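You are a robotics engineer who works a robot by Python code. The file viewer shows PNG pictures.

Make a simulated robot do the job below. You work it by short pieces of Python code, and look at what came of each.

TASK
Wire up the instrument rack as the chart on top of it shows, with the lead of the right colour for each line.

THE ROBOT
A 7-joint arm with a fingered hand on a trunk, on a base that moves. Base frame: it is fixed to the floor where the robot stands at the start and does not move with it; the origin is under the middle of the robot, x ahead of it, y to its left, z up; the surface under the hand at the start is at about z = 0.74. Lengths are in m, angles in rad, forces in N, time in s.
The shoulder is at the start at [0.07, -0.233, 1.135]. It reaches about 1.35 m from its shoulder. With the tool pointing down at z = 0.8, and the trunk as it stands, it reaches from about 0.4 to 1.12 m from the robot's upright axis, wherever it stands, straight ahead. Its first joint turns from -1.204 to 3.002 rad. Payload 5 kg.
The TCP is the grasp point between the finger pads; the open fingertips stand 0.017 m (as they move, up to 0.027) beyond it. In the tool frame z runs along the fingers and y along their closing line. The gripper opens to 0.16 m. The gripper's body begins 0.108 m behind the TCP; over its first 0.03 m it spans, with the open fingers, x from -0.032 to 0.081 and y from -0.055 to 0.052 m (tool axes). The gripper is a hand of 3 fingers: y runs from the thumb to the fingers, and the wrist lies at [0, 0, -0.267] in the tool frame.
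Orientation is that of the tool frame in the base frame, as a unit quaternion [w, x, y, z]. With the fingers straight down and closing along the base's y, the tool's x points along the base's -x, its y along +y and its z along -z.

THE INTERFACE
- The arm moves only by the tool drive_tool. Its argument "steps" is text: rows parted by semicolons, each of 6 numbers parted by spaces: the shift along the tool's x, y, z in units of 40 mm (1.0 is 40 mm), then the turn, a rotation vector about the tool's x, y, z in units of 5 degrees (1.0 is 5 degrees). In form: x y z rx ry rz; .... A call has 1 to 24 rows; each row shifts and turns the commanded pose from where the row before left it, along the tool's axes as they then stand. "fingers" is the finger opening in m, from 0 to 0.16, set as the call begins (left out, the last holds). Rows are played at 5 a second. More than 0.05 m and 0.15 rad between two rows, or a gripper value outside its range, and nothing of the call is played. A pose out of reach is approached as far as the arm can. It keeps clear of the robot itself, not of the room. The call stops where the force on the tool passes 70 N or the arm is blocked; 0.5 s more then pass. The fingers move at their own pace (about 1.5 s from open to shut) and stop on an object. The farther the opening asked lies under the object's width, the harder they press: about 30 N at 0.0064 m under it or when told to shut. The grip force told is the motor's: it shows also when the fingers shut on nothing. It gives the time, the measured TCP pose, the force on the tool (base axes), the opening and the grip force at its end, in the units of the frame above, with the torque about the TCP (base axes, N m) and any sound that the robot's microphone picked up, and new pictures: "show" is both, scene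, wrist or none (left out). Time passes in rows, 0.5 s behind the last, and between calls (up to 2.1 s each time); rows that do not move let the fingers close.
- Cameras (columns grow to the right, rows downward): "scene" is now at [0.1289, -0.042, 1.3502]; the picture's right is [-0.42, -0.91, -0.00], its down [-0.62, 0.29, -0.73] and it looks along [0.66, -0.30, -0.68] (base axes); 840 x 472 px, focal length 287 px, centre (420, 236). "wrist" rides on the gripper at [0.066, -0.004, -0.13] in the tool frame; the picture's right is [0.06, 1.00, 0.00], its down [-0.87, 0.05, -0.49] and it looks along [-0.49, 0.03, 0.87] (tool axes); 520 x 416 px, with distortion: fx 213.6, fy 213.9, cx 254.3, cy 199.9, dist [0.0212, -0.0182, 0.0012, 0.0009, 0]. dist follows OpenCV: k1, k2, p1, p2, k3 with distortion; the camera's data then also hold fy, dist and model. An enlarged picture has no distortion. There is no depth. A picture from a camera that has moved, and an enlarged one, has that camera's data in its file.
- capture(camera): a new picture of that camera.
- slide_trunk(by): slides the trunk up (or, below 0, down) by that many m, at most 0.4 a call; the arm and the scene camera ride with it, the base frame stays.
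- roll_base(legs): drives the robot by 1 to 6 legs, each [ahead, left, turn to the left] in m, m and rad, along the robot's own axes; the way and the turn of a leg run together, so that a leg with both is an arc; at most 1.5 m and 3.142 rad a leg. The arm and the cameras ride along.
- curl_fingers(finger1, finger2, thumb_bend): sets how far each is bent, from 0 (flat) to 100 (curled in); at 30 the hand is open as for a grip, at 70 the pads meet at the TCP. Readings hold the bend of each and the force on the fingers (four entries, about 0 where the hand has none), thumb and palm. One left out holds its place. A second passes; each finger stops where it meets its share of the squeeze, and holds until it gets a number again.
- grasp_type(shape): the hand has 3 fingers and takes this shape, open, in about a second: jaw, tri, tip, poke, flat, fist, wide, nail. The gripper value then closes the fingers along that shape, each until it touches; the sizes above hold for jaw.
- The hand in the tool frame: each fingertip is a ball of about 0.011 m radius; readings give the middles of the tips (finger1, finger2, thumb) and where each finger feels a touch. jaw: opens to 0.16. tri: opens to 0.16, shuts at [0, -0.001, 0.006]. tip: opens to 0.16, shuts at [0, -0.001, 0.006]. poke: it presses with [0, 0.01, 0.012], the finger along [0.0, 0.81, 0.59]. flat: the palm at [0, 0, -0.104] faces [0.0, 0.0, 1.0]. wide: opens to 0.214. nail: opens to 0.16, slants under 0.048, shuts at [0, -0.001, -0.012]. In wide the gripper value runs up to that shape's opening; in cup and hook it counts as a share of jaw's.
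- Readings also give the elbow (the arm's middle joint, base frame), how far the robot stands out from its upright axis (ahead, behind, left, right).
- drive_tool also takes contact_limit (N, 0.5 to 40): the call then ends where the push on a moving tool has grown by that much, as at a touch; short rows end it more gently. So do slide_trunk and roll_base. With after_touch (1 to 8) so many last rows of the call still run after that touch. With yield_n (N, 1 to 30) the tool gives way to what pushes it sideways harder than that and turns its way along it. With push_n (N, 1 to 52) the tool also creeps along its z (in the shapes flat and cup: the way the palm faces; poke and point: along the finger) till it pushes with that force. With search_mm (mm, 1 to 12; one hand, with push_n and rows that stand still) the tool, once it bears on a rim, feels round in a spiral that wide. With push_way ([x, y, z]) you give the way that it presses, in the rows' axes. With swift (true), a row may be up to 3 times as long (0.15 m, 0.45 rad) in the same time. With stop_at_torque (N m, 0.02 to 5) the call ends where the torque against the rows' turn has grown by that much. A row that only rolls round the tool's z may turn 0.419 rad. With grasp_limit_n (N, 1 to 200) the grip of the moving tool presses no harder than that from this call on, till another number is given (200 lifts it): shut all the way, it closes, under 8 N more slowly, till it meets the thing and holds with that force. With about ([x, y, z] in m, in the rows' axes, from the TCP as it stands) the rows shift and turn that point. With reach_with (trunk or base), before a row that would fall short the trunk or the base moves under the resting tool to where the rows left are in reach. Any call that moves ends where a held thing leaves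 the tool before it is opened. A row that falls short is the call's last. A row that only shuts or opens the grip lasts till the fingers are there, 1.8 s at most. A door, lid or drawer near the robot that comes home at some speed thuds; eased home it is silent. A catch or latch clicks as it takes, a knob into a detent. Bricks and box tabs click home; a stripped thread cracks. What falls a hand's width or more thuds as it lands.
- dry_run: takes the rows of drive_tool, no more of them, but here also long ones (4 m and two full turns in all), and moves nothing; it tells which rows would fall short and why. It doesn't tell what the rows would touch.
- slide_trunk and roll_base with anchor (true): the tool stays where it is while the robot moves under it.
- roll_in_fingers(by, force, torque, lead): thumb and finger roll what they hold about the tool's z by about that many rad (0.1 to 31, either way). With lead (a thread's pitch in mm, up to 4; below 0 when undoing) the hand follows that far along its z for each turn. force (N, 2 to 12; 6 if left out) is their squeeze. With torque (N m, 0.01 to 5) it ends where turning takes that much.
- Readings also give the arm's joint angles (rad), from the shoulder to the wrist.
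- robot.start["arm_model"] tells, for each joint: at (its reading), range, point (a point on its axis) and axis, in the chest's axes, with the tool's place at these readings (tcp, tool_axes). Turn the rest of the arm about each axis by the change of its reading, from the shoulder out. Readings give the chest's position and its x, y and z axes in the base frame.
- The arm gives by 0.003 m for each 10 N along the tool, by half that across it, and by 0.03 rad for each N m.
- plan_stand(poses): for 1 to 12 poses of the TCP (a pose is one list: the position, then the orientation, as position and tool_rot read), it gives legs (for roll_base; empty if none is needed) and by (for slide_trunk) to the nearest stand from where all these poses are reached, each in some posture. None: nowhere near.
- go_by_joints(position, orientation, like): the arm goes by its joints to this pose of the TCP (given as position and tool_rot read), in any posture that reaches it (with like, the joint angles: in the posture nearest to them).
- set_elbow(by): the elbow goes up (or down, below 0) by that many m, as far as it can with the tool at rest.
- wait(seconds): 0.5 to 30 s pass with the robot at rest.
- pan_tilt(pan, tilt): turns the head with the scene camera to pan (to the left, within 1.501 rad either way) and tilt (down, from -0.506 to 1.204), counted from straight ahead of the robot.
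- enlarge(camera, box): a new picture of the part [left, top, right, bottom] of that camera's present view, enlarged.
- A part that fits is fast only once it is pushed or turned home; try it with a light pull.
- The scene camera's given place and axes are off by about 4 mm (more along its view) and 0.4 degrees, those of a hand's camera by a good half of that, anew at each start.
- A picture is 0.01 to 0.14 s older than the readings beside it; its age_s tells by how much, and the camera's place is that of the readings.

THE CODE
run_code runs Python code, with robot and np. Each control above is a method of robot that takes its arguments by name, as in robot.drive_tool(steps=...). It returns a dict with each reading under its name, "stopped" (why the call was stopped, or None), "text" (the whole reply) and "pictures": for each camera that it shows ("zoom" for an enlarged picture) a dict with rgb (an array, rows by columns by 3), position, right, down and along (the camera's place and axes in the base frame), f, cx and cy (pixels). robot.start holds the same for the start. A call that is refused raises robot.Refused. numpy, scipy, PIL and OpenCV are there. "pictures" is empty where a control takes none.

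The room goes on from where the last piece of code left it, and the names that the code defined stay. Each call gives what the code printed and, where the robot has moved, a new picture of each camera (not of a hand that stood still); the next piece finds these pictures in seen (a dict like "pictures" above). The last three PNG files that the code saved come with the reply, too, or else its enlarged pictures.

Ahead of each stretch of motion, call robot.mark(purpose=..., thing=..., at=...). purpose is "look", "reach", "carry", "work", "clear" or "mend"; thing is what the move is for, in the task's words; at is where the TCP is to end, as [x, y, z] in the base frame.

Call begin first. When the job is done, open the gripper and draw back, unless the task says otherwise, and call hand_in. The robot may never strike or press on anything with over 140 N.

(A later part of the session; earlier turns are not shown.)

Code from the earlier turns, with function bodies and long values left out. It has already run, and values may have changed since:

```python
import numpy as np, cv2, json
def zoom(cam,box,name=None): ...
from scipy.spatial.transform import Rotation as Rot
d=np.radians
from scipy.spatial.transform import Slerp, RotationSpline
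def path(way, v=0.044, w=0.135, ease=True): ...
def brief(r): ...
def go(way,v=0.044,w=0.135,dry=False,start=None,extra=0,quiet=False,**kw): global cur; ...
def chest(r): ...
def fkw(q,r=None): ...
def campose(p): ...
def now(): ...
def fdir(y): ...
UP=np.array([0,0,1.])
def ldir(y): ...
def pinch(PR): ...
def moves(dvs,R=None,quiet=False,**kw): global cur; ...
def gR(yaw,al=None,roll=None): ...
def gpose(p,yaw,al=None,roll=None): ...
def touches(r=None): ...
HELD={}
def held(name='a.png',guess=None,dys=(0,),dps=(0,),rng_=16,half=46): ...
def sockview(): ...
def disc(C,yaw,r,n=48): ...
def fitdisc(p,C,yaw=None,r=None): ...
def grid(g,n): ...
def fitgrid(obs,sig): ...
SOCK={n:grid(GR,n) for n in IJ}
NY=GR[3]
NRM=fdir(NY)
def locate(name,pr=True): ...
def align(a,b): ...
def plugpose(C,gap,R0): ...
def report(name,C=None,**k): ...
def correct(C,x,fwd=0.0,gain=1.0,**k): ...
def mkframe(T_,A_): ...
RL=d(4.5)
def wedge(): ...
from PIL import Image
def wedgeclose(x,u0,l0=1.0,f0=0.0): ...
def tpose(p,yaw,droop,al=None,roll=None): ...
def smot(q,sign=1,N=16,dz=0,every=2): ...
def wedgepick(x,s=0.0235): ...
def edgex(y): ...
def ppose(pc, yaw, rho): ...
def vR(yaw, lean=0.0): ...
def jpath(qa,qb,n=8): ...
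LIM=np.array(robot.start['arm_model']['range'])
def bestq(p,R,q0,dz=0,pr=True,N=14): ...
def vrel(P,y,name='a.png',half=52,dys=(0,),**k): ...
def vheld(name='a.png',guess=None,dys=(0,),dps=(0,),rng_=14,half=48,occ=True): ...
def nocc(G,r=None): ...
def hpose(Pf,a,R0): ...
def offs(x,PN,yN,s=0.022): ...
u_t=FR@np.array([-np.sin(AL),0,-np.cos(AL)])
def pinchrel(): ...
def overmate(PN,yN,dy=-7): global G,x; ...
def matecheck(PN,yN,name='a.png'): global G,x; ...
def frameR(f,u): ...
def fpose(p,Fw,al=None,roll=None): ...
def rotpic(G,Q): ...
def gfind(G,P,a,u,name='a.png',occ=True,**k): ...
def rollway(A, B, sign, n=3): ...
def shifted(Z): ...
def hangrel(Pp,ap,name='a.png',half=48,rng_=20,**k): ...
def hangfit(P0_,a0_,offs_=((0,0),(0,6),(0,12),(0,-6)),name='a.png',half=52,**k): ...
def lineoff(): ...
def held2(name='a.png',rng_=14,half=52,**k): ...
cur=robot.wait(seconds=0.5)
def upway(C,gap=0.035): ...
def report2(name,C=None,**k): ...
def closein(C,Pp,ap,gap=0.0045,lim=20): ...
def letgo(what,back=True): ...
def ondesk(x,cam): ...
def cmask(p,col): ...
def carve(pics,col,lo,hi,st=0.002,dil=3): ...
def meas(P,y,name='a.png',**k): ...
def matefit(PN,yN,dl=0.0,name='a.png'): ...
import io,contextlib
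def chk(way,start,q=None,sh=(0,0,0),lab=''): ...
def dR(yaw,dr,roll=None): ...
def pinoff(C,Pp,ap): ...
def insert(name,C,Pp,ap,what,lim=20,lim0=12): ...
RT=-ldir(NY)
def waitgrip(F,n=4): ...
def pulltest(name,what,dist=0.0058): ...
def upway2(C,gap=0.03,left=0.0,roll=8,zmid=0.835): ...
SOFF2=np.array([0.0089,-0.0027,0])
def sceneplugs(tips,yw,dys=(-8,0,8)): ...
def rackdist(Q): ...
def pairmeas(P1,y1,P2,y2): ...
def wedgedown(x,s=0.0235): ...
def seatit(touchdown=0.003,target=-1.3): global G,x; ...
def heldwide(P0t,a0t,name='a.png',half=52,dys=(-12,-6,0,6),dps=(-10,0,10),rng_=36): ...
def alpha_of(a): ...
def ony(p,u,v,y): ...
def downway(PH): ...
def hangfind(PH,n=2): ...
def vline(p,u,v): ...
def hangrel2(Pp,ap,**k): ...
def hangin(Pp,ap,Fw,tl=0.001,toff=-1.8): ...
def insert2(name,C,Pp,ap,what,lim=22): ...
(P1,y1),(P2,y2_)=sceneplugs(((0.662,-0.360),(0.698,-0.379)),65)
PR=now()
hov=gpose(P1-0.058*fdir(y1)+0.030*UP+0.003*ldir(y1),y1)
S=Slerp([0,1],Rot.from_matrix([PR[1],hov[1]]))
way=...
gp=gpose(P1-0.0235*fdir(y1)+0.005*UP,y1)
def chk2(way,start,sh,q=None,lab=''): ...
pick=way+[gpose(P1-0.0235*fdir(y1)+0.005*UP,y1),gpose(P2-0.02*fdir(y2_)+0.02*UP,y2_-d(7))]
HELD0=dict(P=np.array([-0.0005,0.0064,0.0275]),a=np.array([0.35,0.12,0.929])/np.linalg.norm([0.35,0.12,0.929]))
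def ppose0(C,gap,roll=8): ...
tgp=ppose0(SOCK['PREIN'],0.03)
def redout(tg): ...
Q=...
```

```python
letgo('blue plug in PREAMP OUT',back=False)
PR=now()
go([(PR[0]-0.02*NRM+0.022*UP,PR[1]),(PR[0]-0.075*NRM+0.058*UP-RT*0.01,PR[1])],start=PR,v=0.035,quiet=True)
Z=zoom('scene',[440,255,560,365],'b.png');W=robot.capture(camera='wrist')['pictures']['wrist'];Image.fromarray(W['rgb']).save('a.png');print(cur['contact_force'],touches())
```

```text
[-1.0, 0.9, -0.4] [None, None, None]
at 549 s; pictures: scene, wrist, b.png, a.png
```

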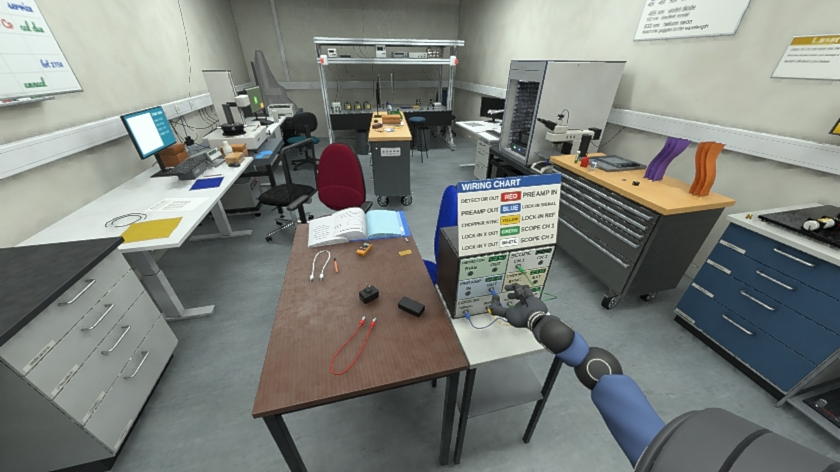

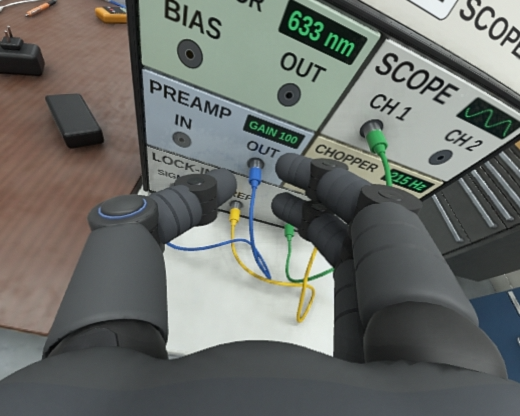

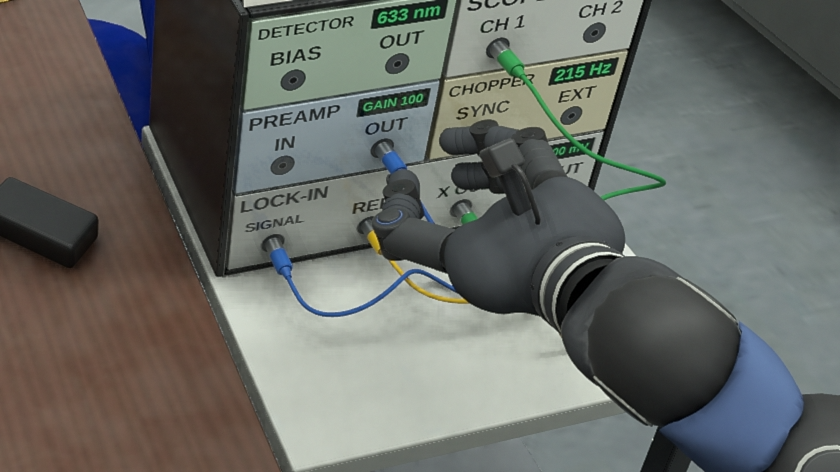

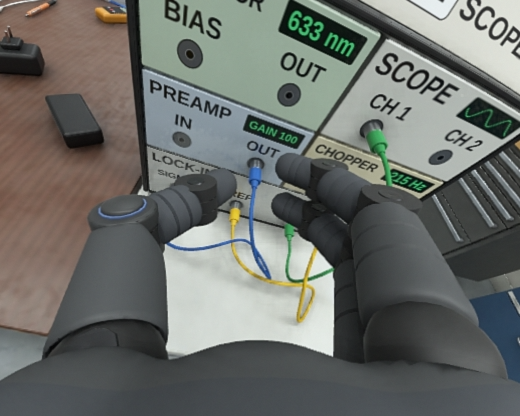

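```python
robot.mark(purpose='reach',thing='red lead, first plug',at=list(hov[0]))
cur=robot.roll_base(legs=[[-0.04,0.28,0]]);brief(cur);print(cur['robot x, y, heading'])
old=(P1.copy(),P2.copy())
(P1n,y1n),(P2n,y2n)=sceneplugs((P1[:2]-SOFF2[:2]+0.009*fdir(y1)[:2],P2[:2]-SOFF2[:2]+0.009*fdir(y2_)[:2]),59)
print((P1n-P1)*1e3,(P2n-P2)*1e3)
```

```text
t 551.2 stop None p [ 0.821  -0.6584  0.927 ] F [-0.2, 0.2, 0.4] T [0.0, 0.02, 0.01] w 0.0246 ff 0.1
  q [-0.419, 0.475, 0.497, 2.257, -0.367, -0.747, 2.061] tips [[0.0159, 0.023, 0.0065], [-0.015, 0.023, 0.0075], [0.0004, -0.0255, 0.0047]] bend [64.0, 64.0, 64.0] fforce [0.0, 0.0, 0.1, 0.0, 0.0, 0.1]
[0.3327, -1.3706, 1.725]
[ 0.6587 -0.3633  0.7387] [ 0.6649 -0.3738  0.7462] 57.54351708108377 (4.41, 0.05, 159)
[ 0.6946 -0.3842  0.7399] [ 0.7009 -0.3934  0.7462] 60.22707954912922 (4.48, 0.11, 160)
[-0.4247 -2.1662  0.    ] [-0.7538 -2.0643 -0.    ]
at 551 s; pictures: scene, wrist, a.png, b.png
```

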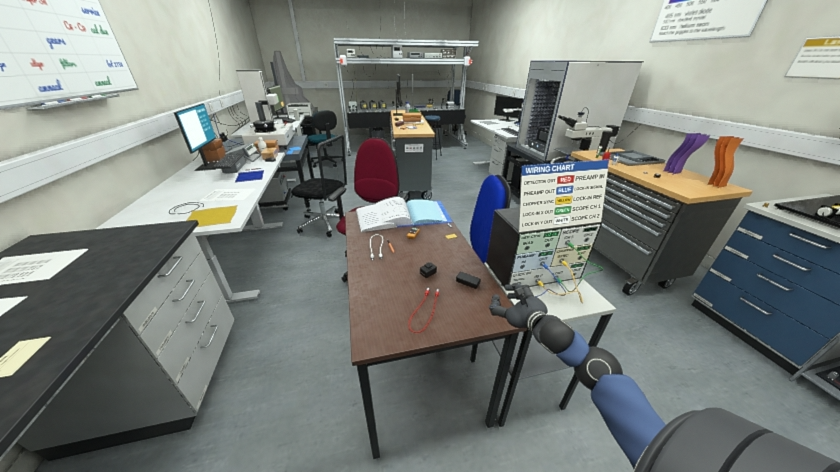

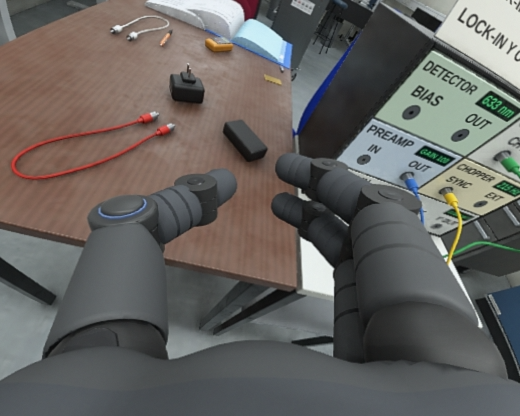

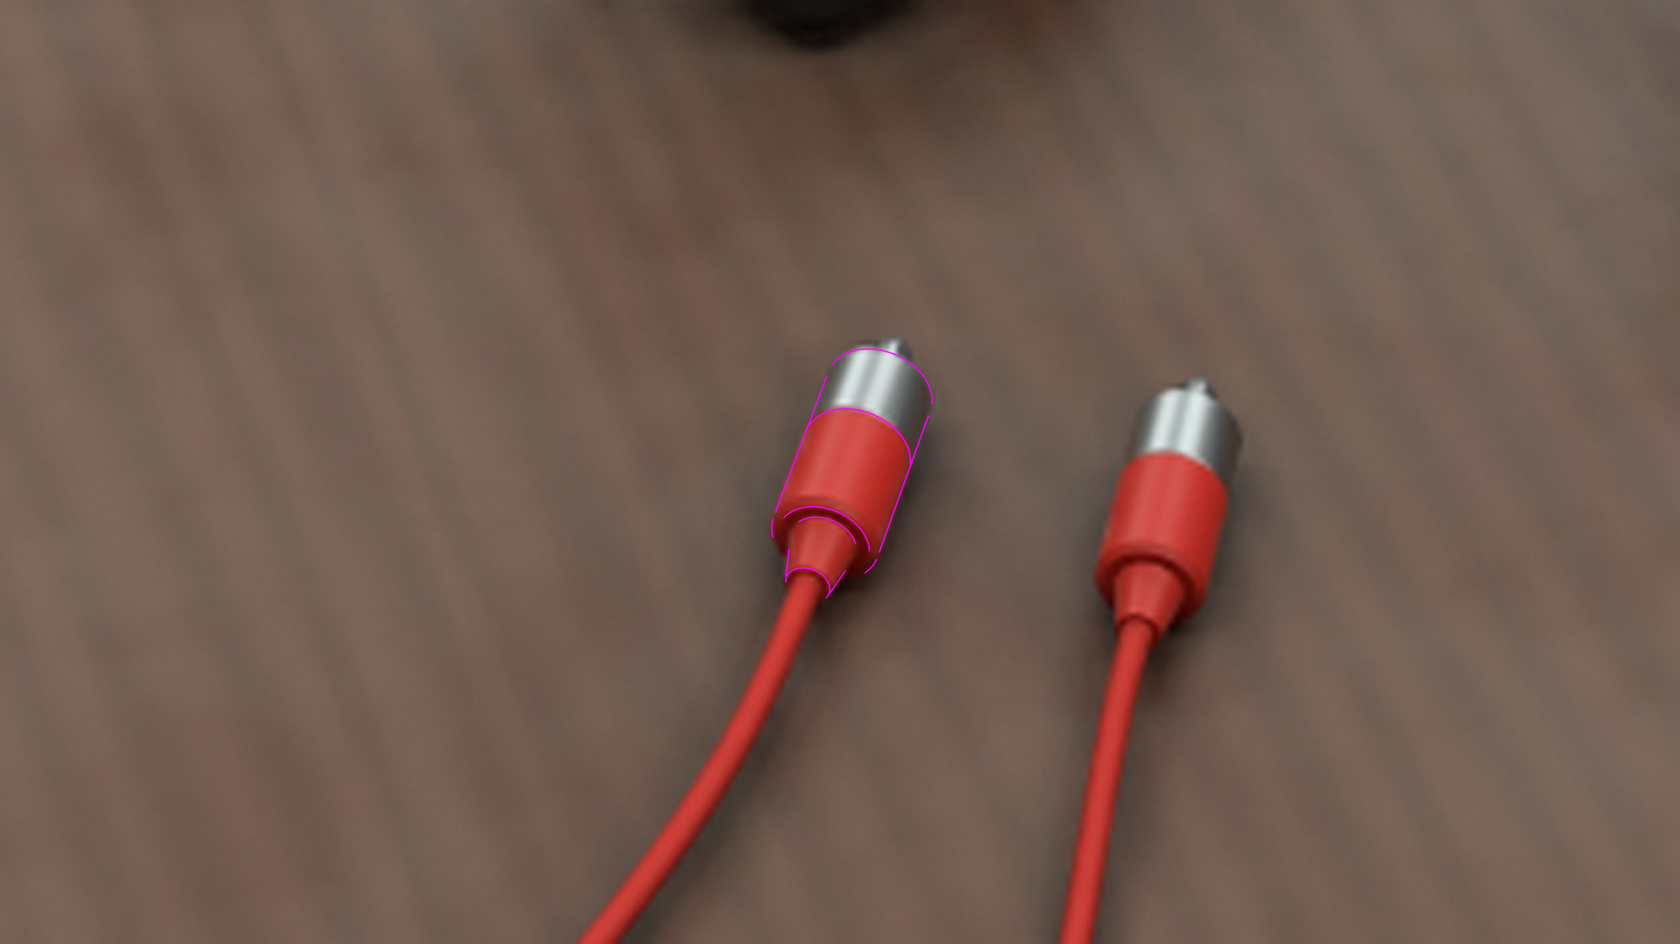

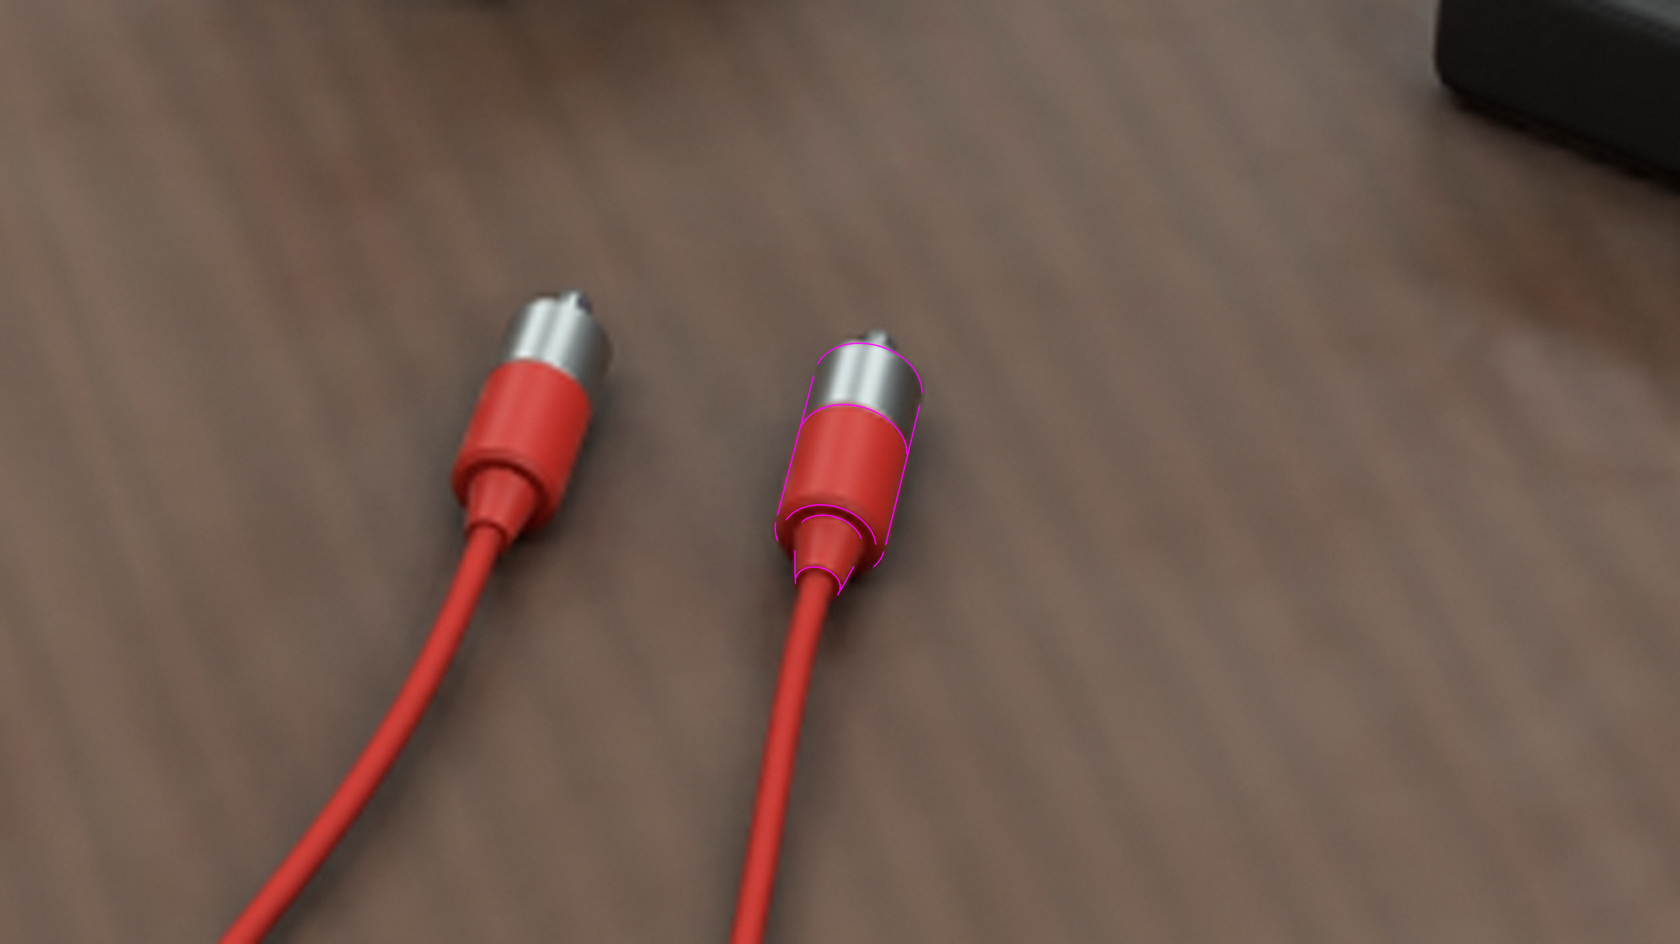

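```python
P1,P2=(P1+P1n)/2,(P2+P2n)/2
PR=now();hov=gpose(P1-0.058*fdir(y1)+0.030*UP+0.003*ldir(y1),y1);S=Slerp([0,1],Rot.from_matrix([PR[1],hov[1]]))
way=[(np.array([0.66,-0.53,0.86]),S(0.7).as_matrix()),hov]
Q=chk2(way+pick[-2:],PR,(0,0,0));go(way,start=PR,dry=True)
go(way,start=PR,fingers=0.013,extra=1)
x,G,xN=pairmeas(P1,y1,P2,y2_)
```

```text
short 0.000 elbow r 0.27 margins [0.78 0.38 2.13 0.26 0.6  1.09 1.04] end [ 0.25  0.01  0.02  1.53  0.87 -0.51  0.94]
10 rows: every row is in reach
fingertips at the last pose, as now bent (base frame): [[0.648, -0.415, 0.805], [0.654, -0.43, 0.779], [0.61, -0.407, 0.773]]
t 553.5 stop None p [ 0.6273 -0.4202  0.7855] F [-0.5, 0.5, 0.3] T [0.01, 0.01, -0.02] w 0.0125 ff 0.1
  q [0.216, -0.031, -0.037, 1.616, 0.873, -0.527, 0.878] tips [[0.0151, 0.0168, 0.0065], [-0.015, 0.0157, 0.0058], [-0.0008, -0.0184, 0.005]] bend [67.0, 67.0, 67.0] fforce [0.0, 0.1, 0.0, 0.0, 0.0, 0.0]
   ["joints allow a turn about the tool's z of: [0.524, -6.283]"]
  err [0.0004 0.0002 0.0008] [-0.12 -0.17  0.01]
plug front [ 0.668  -0.3697  0.7461] yaw,pitch [57.5  0. ] fit (3.77, 0.01, 122) | pinch rel front f,l,u mm [-60.8   3.6  31.1] hand yaw 57.6
mate [ 0.7041 -0.3892  0.7461] 59.9 vs guess [-0.1  0.2  0. ] 0.02 44
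at 553 s; pictures: scene, wrist, a.png, b.png
```

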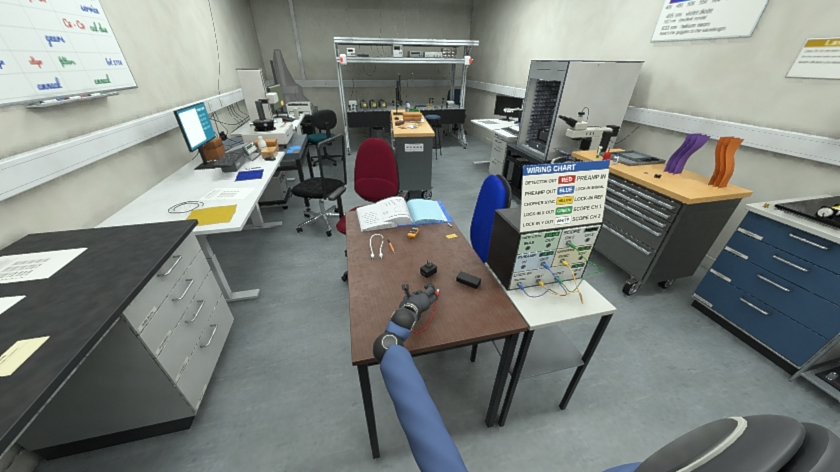

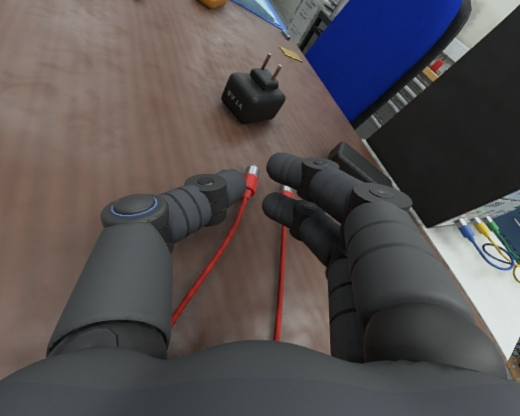

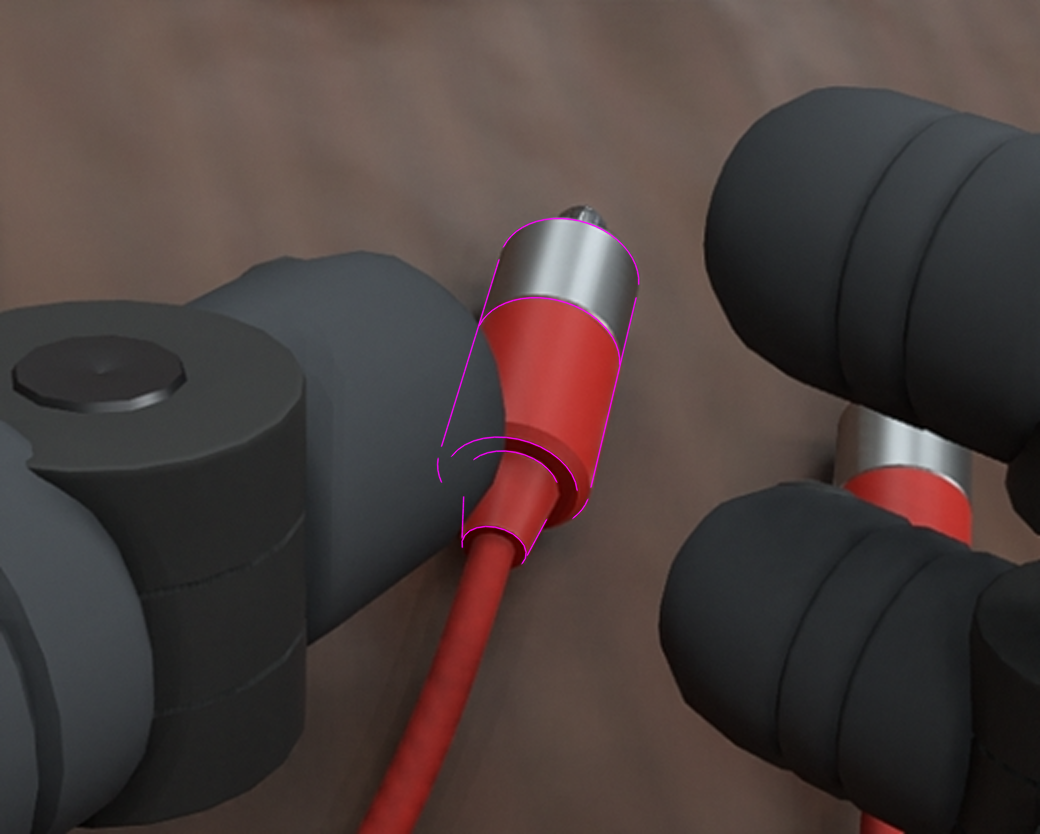

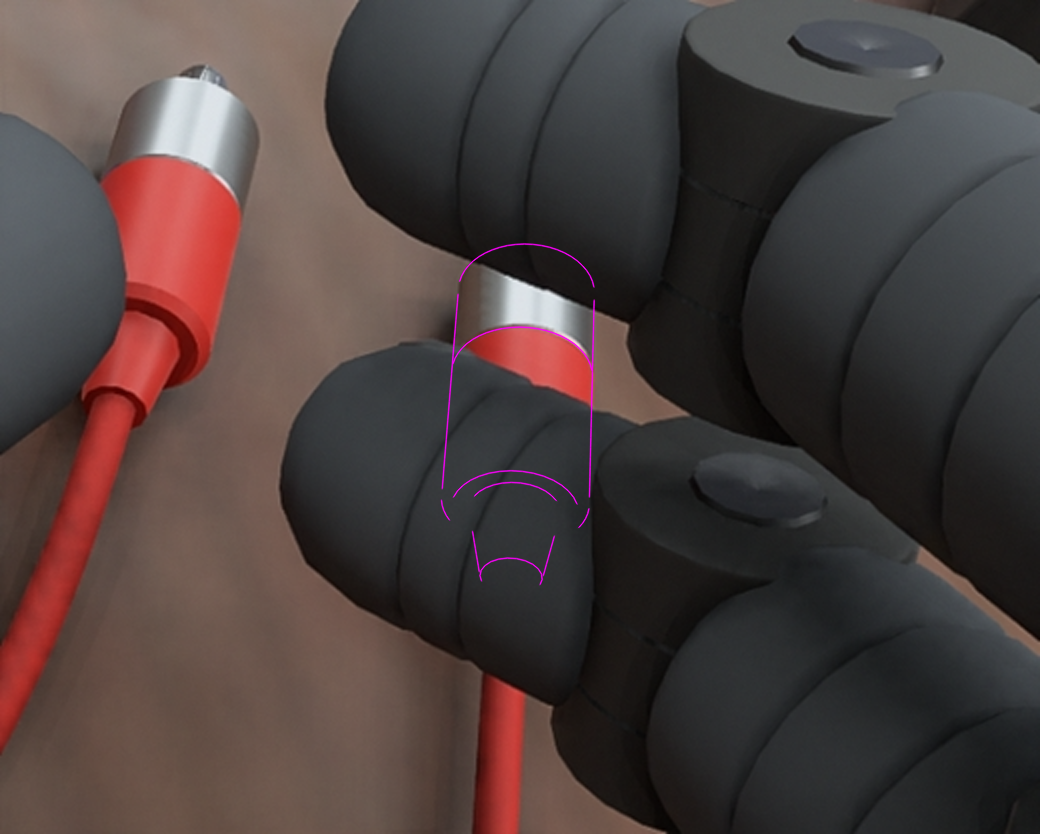

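```python
PN=xN[:3].copy();yN=xN[3];THING='red lead, first plug'
x,G=wedgedown(x,s=0.0243)
def wedgeshut():
    global x,G
    v=pinch(campose(G))-x[:3];l,u=v@ldir(x[3])*1e3,v[2]*1e3
    if not(cur['stopped'] and u<7.5 and abs(l-0.8)<2):print('check first');return False
    dz=np.clip(u-3.9,1.5,2.8)*1e-3
    moves([-UP*dz*0.55,-UP*dz*0.45,0*UP,0*UP,0*UP],fingers=0,grasp_limit_n=2)
    HELD.clear();x,G=held();pinchrel();return True
wedgeshut()
```

```text
plug front [ 0.6666 -0.3707  0.746 ] yaw,pitch [57.4  0. ] fit (4.04, 0.15, 140) | pinch rel front f,l,u mm [-23.3   1.    8.7] hand yaw 57.2
[None, None, None] [0.9, -0.2, -0.8]
stopped in row 4: the force on the tool changed by as much as was asked; the commanded pose now lies on the row's line, as far along as the tool got [1.0, -0.2, 0.9] [None, None, [-0.0071, -0.0265, 0.0109]]
plug front [ 0.6673 -0.371   0.7461] yaw,pitch [57.4  0. ] fit (4.08, 0.06, 140) | pinch rel front f,l,u mm [-22.3   0.2   6.2] hand yaw 57.2
t 557.4 stop None p [ 0.6511 -0.3898  0.7602] F [-0.3, 0.6, 1.1] T [-0.02, 0.0, -0.01] w 0.004 ff 2.0
  q [0.251, -0.012, 0.0, 1.508, 0.805, -0.487, 0.958] tips [[0.0149, 0.0104, 0.0057], [-0.0145, 0.0151, 0.0067], [0.0001, -0.0131, 0.0052]] bend [70.0, 68.0, 69.0] fforce [0.1, 2.2, 0.0, 0.1, 2.6, 0.0]
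   ['mean force: [-0.17, 0.14, 1.68]', 'touch: [-, [-0.0131, 0.0064, 0.0081], [-0.0061, -0.0065, 0.0062]]', "joints allow a turn about the tool's z of: [0.524, -6.283]"]
held: P [-0.0049  0.0036  0.0283] a [0.3262 0.1406 0.9348] alpha 69.4 side 0.3 | world [ 0.6689 -0.3715  0.7462] [57.6 -0.1] (3.26, 0.18, 113) chord 14.8 grip at s=21.8 off-axis [-1.4  0.9  2.1]
plug above thumb-finger2 line by -4.9 mm; s of tips [13.7 21.7 22.3] dist [27.6 14.8 18.5]
at 557 s; pictures: scene, wrist, a.png
```

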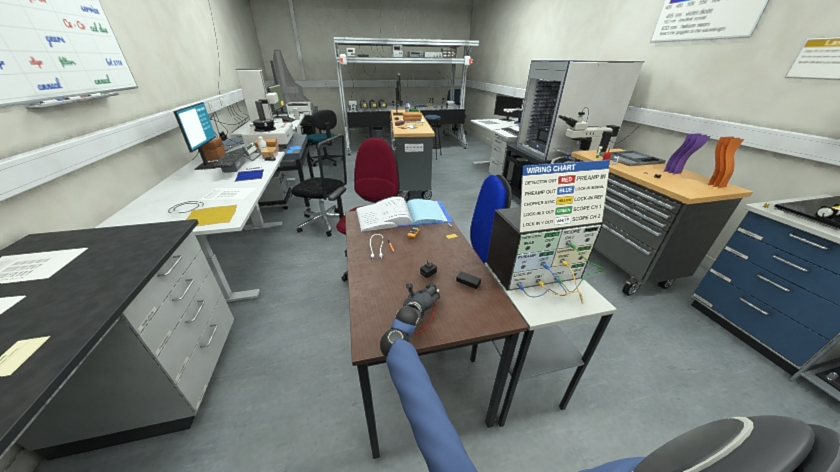

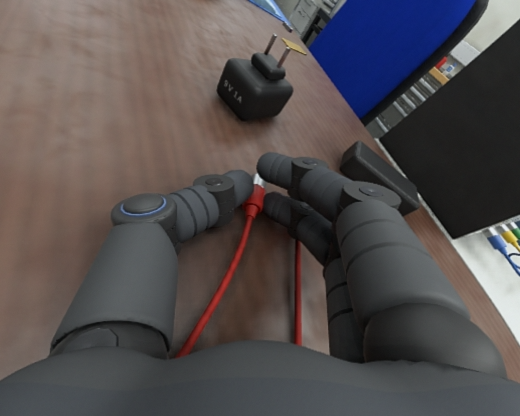

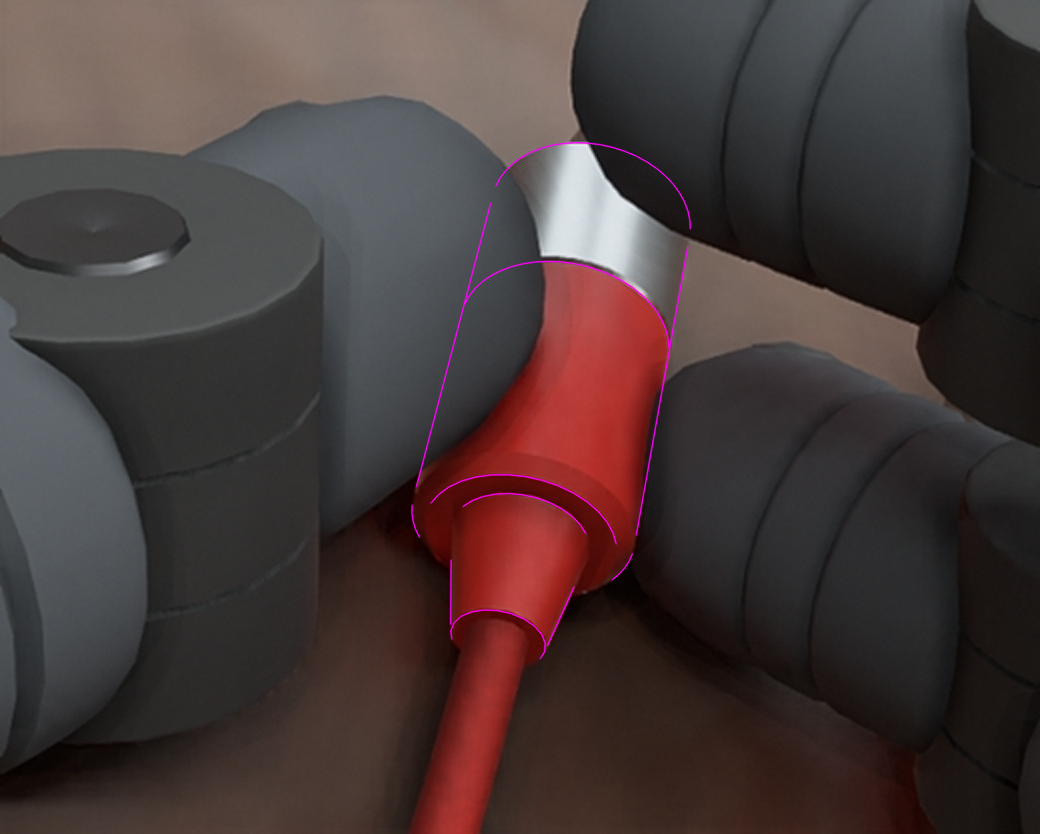

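```python
robot.mark(purpose='carry',thing='red plug, onto its mate to seat it in the pinch',at=list(gpose(PN-0.02*fdir(yN)+UP*0.024,yN)[0]))
G2=overmate(PN,yN)
xN=matefit(PN,yN,0,name='b.png')
```

```text
held: P [-0.005   0.0032  0.029 ] a [0.3562 0.1304 0.9252] alpha 68.1 side 1.7 | world [ 0.667  -0.3715  0.7635] [58.9  1.2] (3.29, 0.14, 112) chord 13.1 grip at s=22.6 off-axis [-1.6  0.9  3.3]
plug above thumb-finger2 line by -5.9 mm; s of tips [13.8 22.5 22.4] dist [28.8 15.  19. ]
t 559.8 stop None p [ 0.6896 -0.4055  0.7774] F [0.1, -0.5, -0.7] T [0.02, 0.0, 0.01] w 0.0038 ff 2.9
  q [0.272, -0.021, 0.037, 1.536, 0.902, -0.515, 0.888] tips [[0.0158, 0.0084, 0.0054], [-0.0145, 0.0151, 0.0067], [0.0001, -0.0131, 0.0052]] bend [71.0, 68.0, 69.0] fforce [0.1, 2.4, 0.0, 0.1, 2.1, 0.0]
   ['touch: [-, [-0.0131, 0.0062, 0.0077], [-0.0071, -0.0063, 0.0066]]', "joints allow a turn about the tool's z of: [0.698, -6.283]"]
  err [ 0.002  -0.0007 -0.0009] [ 0.02 -0.13  0.15]
held: P [-0.0048  0.0032  0.0286] a [0.357  0.1328 0.9246] alpha 68.0 side 1.6 | world [ 0.7092 -0.3888  0.7631] [53.   0.1] (2.95, 0.03, 110) chord 13.9 grip at s=22.2 off-axis [-1.2  0.9  2.4]
plug above thumb-finger2 line by -5.6 mm; s of tips [13.5 22.2 22.1] dist [28.5 15.  18.8]
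held pinch point rel. mate model f,l,u [-19.9  -1.5  17. ]
mate shift [-0.9 -0.5 -0. ] 0.21 48 held rel mate [-19.   -1.1  17. ]
at 560 s; pictures: scene, wrist, a.png, b.png
```

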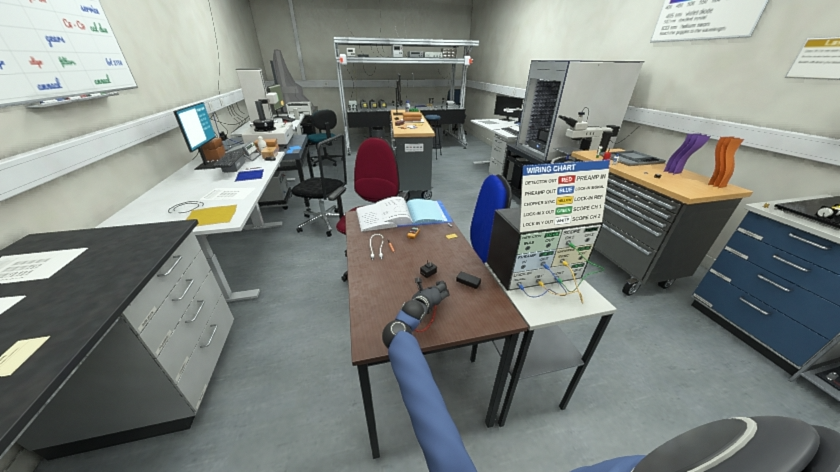

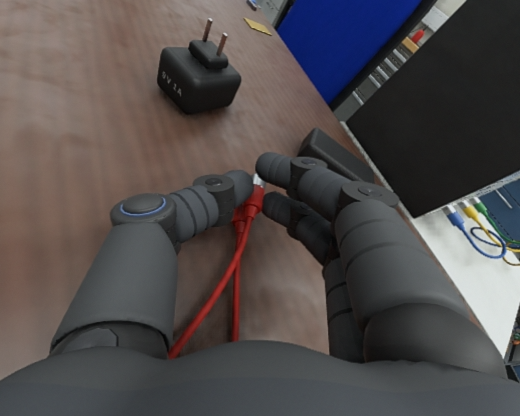

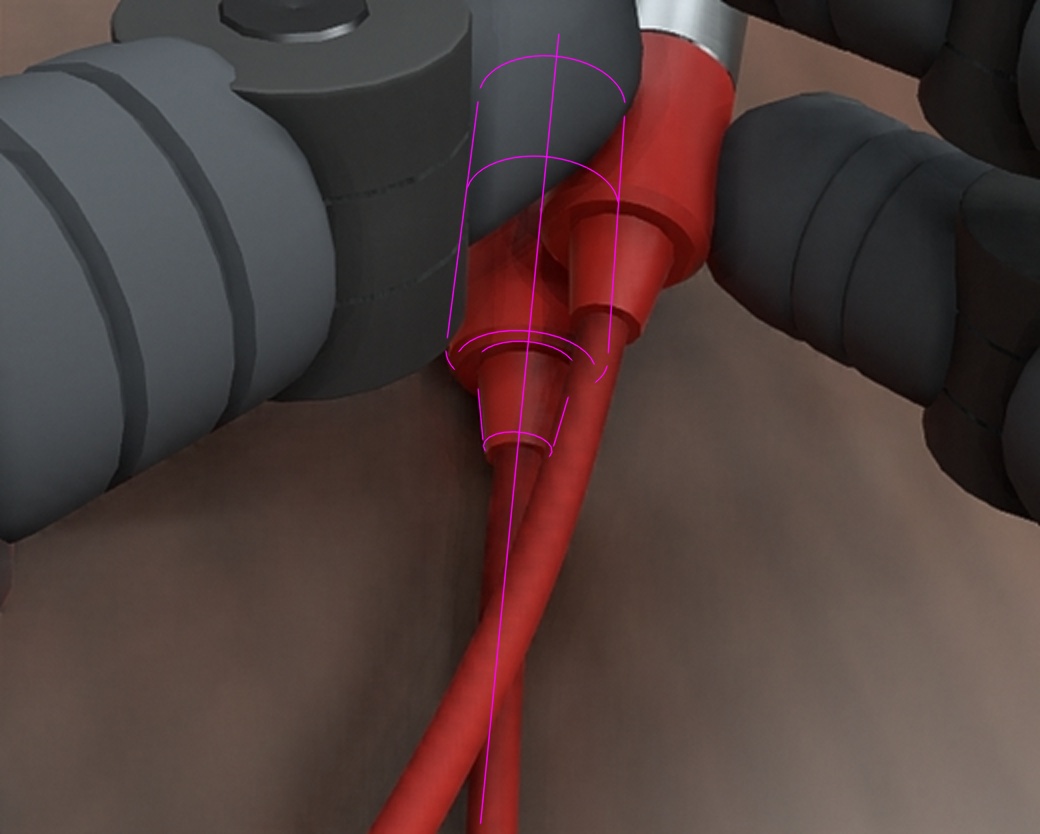

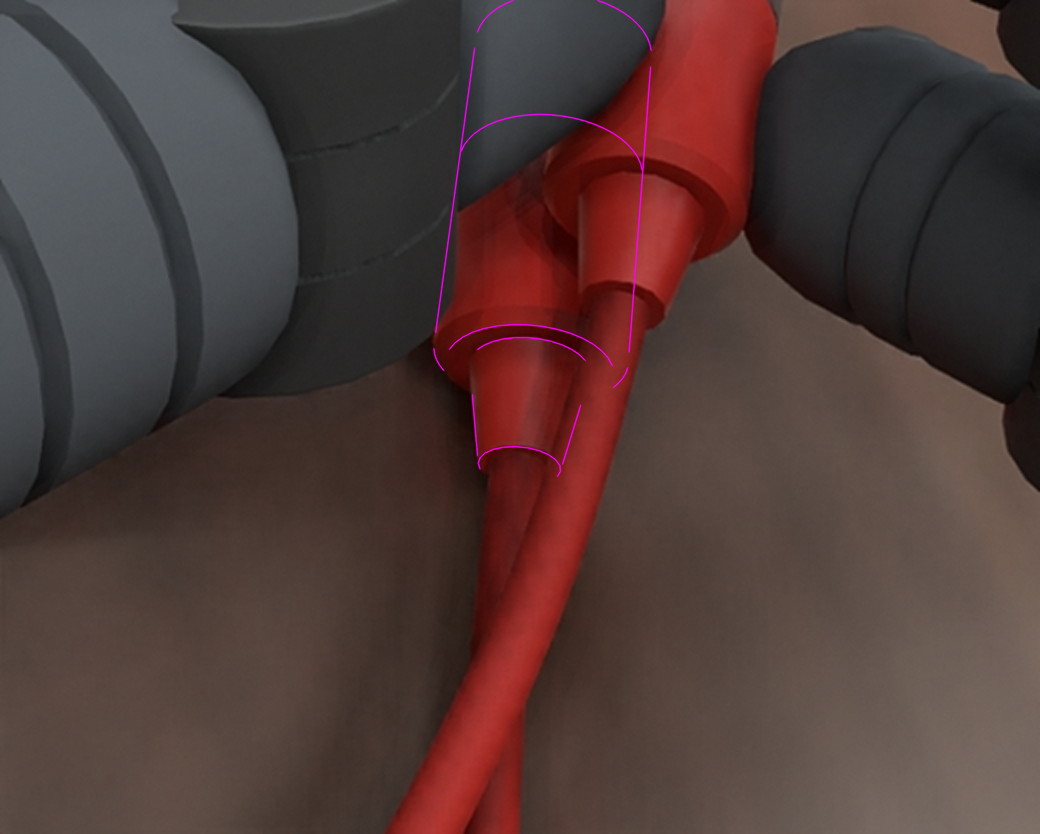

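```python
PN=xN[:3].copy();l_=ldir(yN)
robot.mark(purpose='work',thing='seat the red plug between the fingertips',at=list(np.array(cur['position'])-UP*0.008))
moves([l_*0.0011-UP*0.001]+[-UP*0.001]*3,contact_limit=2.2,quiet=True);print(cur['stopped'],cur['contact_force'])
x,G=held(name=None);pinchrel();xN=matefit(PN,yN,0,name='b.png')
if (cur['stopped'] or cur['contact_force'][2]>1.2) and abs(offs(x,xN[:3],yN,0.023)[1])<1.6:
    dz=(-1.0-lineoff())*1e-3;bk=-fdir(x[3])*0.0013
    moves([-UP*dz*0.15,-UP*dz*0.45+bk*0.5,-UP*dz*0.4+bk*0.5,0*UP],fingers=0.0075,quiet=True);print(touches())
    x,G=held(guess=(HELD['P']+u_t*dz,HELD['a']),dys=(-10,-5,0),rng_=24,half=56);pinchrel()
```

```text
None [-0.4, 0.0, 0.2]
held: P [-0.0049  0.0032  0.0288] a [0.3559 0.1329 0.925 ] alpha 68.0 side 1.6 | world [ 0.7081 -0.3895  0.7584] [52.9  0.1] (3.03, 0.18, 112) chord 13.4 grip at s=23.1 off-axis [-1.2  0.9  3.1]
plug above thumb-finger2 line by -5.8 mm; s of tips [13.6 22.3 22.2] dist [28.6 15.  18.8]
mate shift [-0.9  1.1 -0. ] 0.41 39 held rel mate [-19.2  -1.6  12.3]
at 561 s; pictures: scene, wrist, b.png
```

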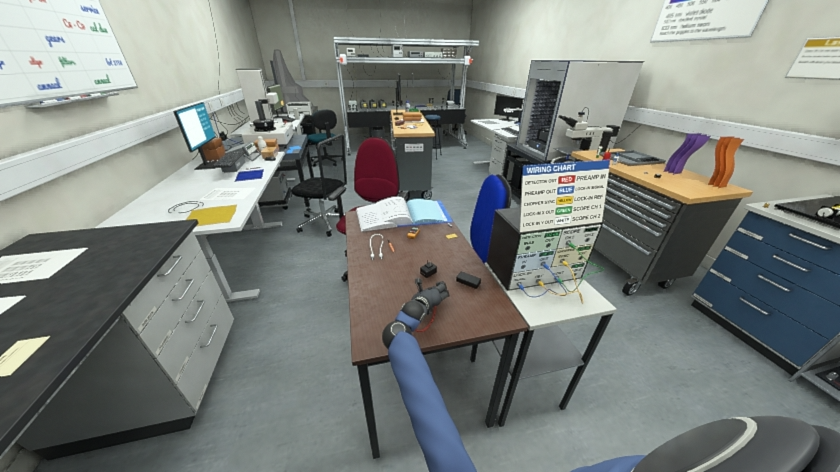

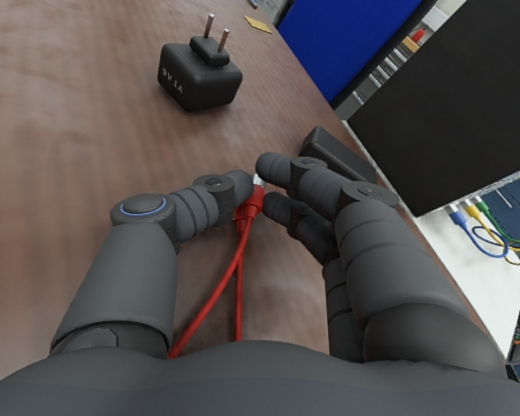

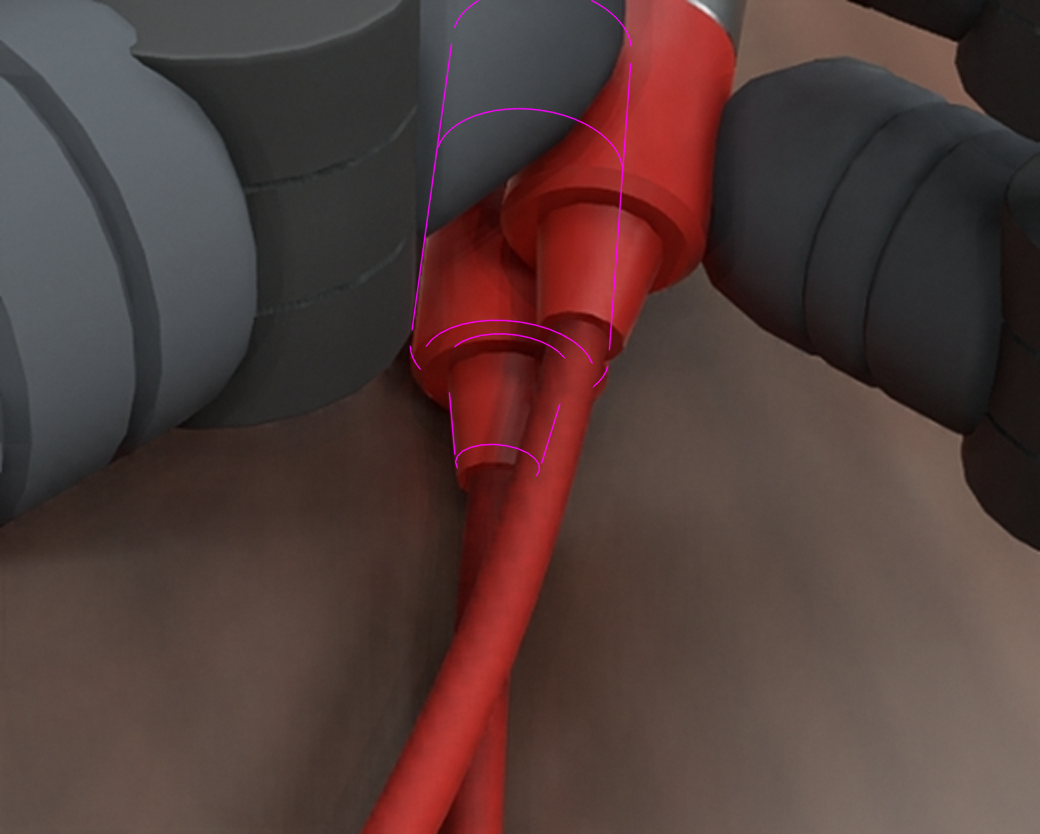

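```python
for dz in (0,-0.0012,-0.0024,-0.0036):
    xN=matefit(PN+UP*dz+fdir(yN)*(-0.0015-dz*0.6),yN,0,name='b.png' if dz==-0.0024 else None)
print(cur['position'],now()[0],cur['contact_force'],cur['finger forces'])
```

```text
mate shift [-0.8  1.3 -0. ] 0.15 45 held rel mate [-17.8  -1.6  12.3]
mate shift [-0.8  0.9 -0. ] 0.19 45 held rel mate [-18.5  -1.1  13.5]
mate shift [-0.7  0.5 -0. ] 0.01 45 held rel mate [-19.3  -0.7  14.7]
mate shift [-0.7  0.1  0. ] 0.03 47 held rel mate [-20.   -0.3  15.9]
[0.689, -0.4048, 0.7741] [ 0.688 -0.406  0.772] [-0.4, 0.0, 0.2] [0.0, 2.3, 0.1, 0.0, 2.2, 0.1]
at 561 s; pictures: b.png
```

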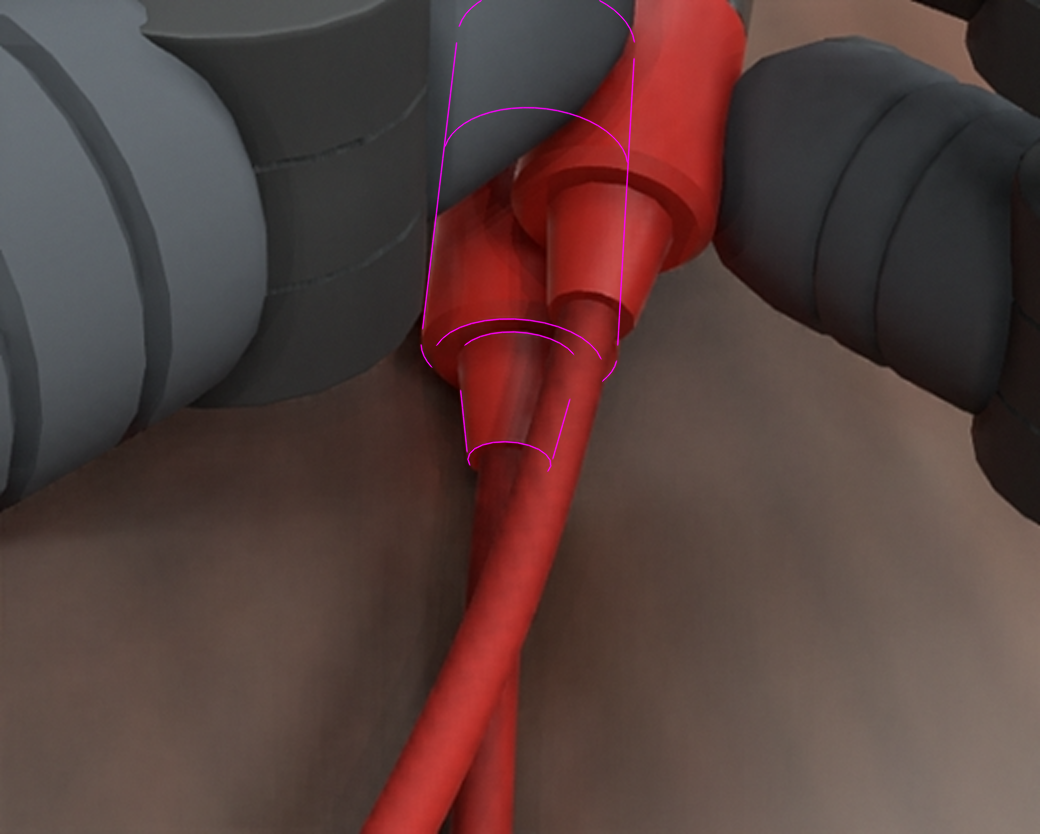

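```python
moves([l_*0.0003-UP*0.001,-UP*0.001,-UP*0.0006],contact_limit=2.2,quiet=True);print(cur['stopped'],cur['contact_force'])
x,G=held(name=None);pinchrel()
if (cur['stopped'] or cur['contact_force'][2]>1.0 or lineoff()>-5.2):
    dz=(-1.0-lineoff())*1e-3;bk=-fdir(x[3])*0.0013
    moves([-UP*dz*0.15,-UP*dz*0.45+bk*0.5,-UP*dz*0.4+bk*0.5,0*UP],fingers=0.0075,quiet=True);print(touches())
    x,G=held(guess=(HELD['P']+u_t*dz,HELD['a']),dys=(-10,-5,0),rng_=24,half=56);pinchrel()
```

```text
stopped in row 3: the force on the tool changed by as much as was asked; the commanded pose now lies on the row's line, as far along as the tool got [0.1, -0.4, 0.5]
held: P [-0.0046  0.0033  0.0285] a [0.3577 0.12   0.9261] alpha 68.3 side 2.3 | world [ 0.7094 -0.3877  0.7604] [53.6 -0.2] (3.03, 0.03, 112) chord 12.1 grip at s=23.2 off-axis [-1.2  0.9  2.6]
plug above thumb-finger2 line by -5.1 mm; s of tips [13.5 22.3 23.2] dist [28.2 14.7 18.9]
[None, [-0.0109, 0.0094, 0.0065], [-0.0049, -0.0041, 0.0056]]
held: P [0.0002 0.0057 0.0279] a [0.3955 0.1172 0.911 ] alpha 66.3 side 3.6 | world [ 0.7083 -0.3878  0.7608] [54.8  1.8] (3.63, 0.08, 120) chord 14.8 grip at s=23.5 off-axis [-0.7  0.5  1. ]
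plug above thumb-finger2 line by -1.6 mm; s of tips [14.6 23.4 23.9] dist [23.9 15.8 19.7]
at 563 s; pictures: scene, wrist, a.png
```

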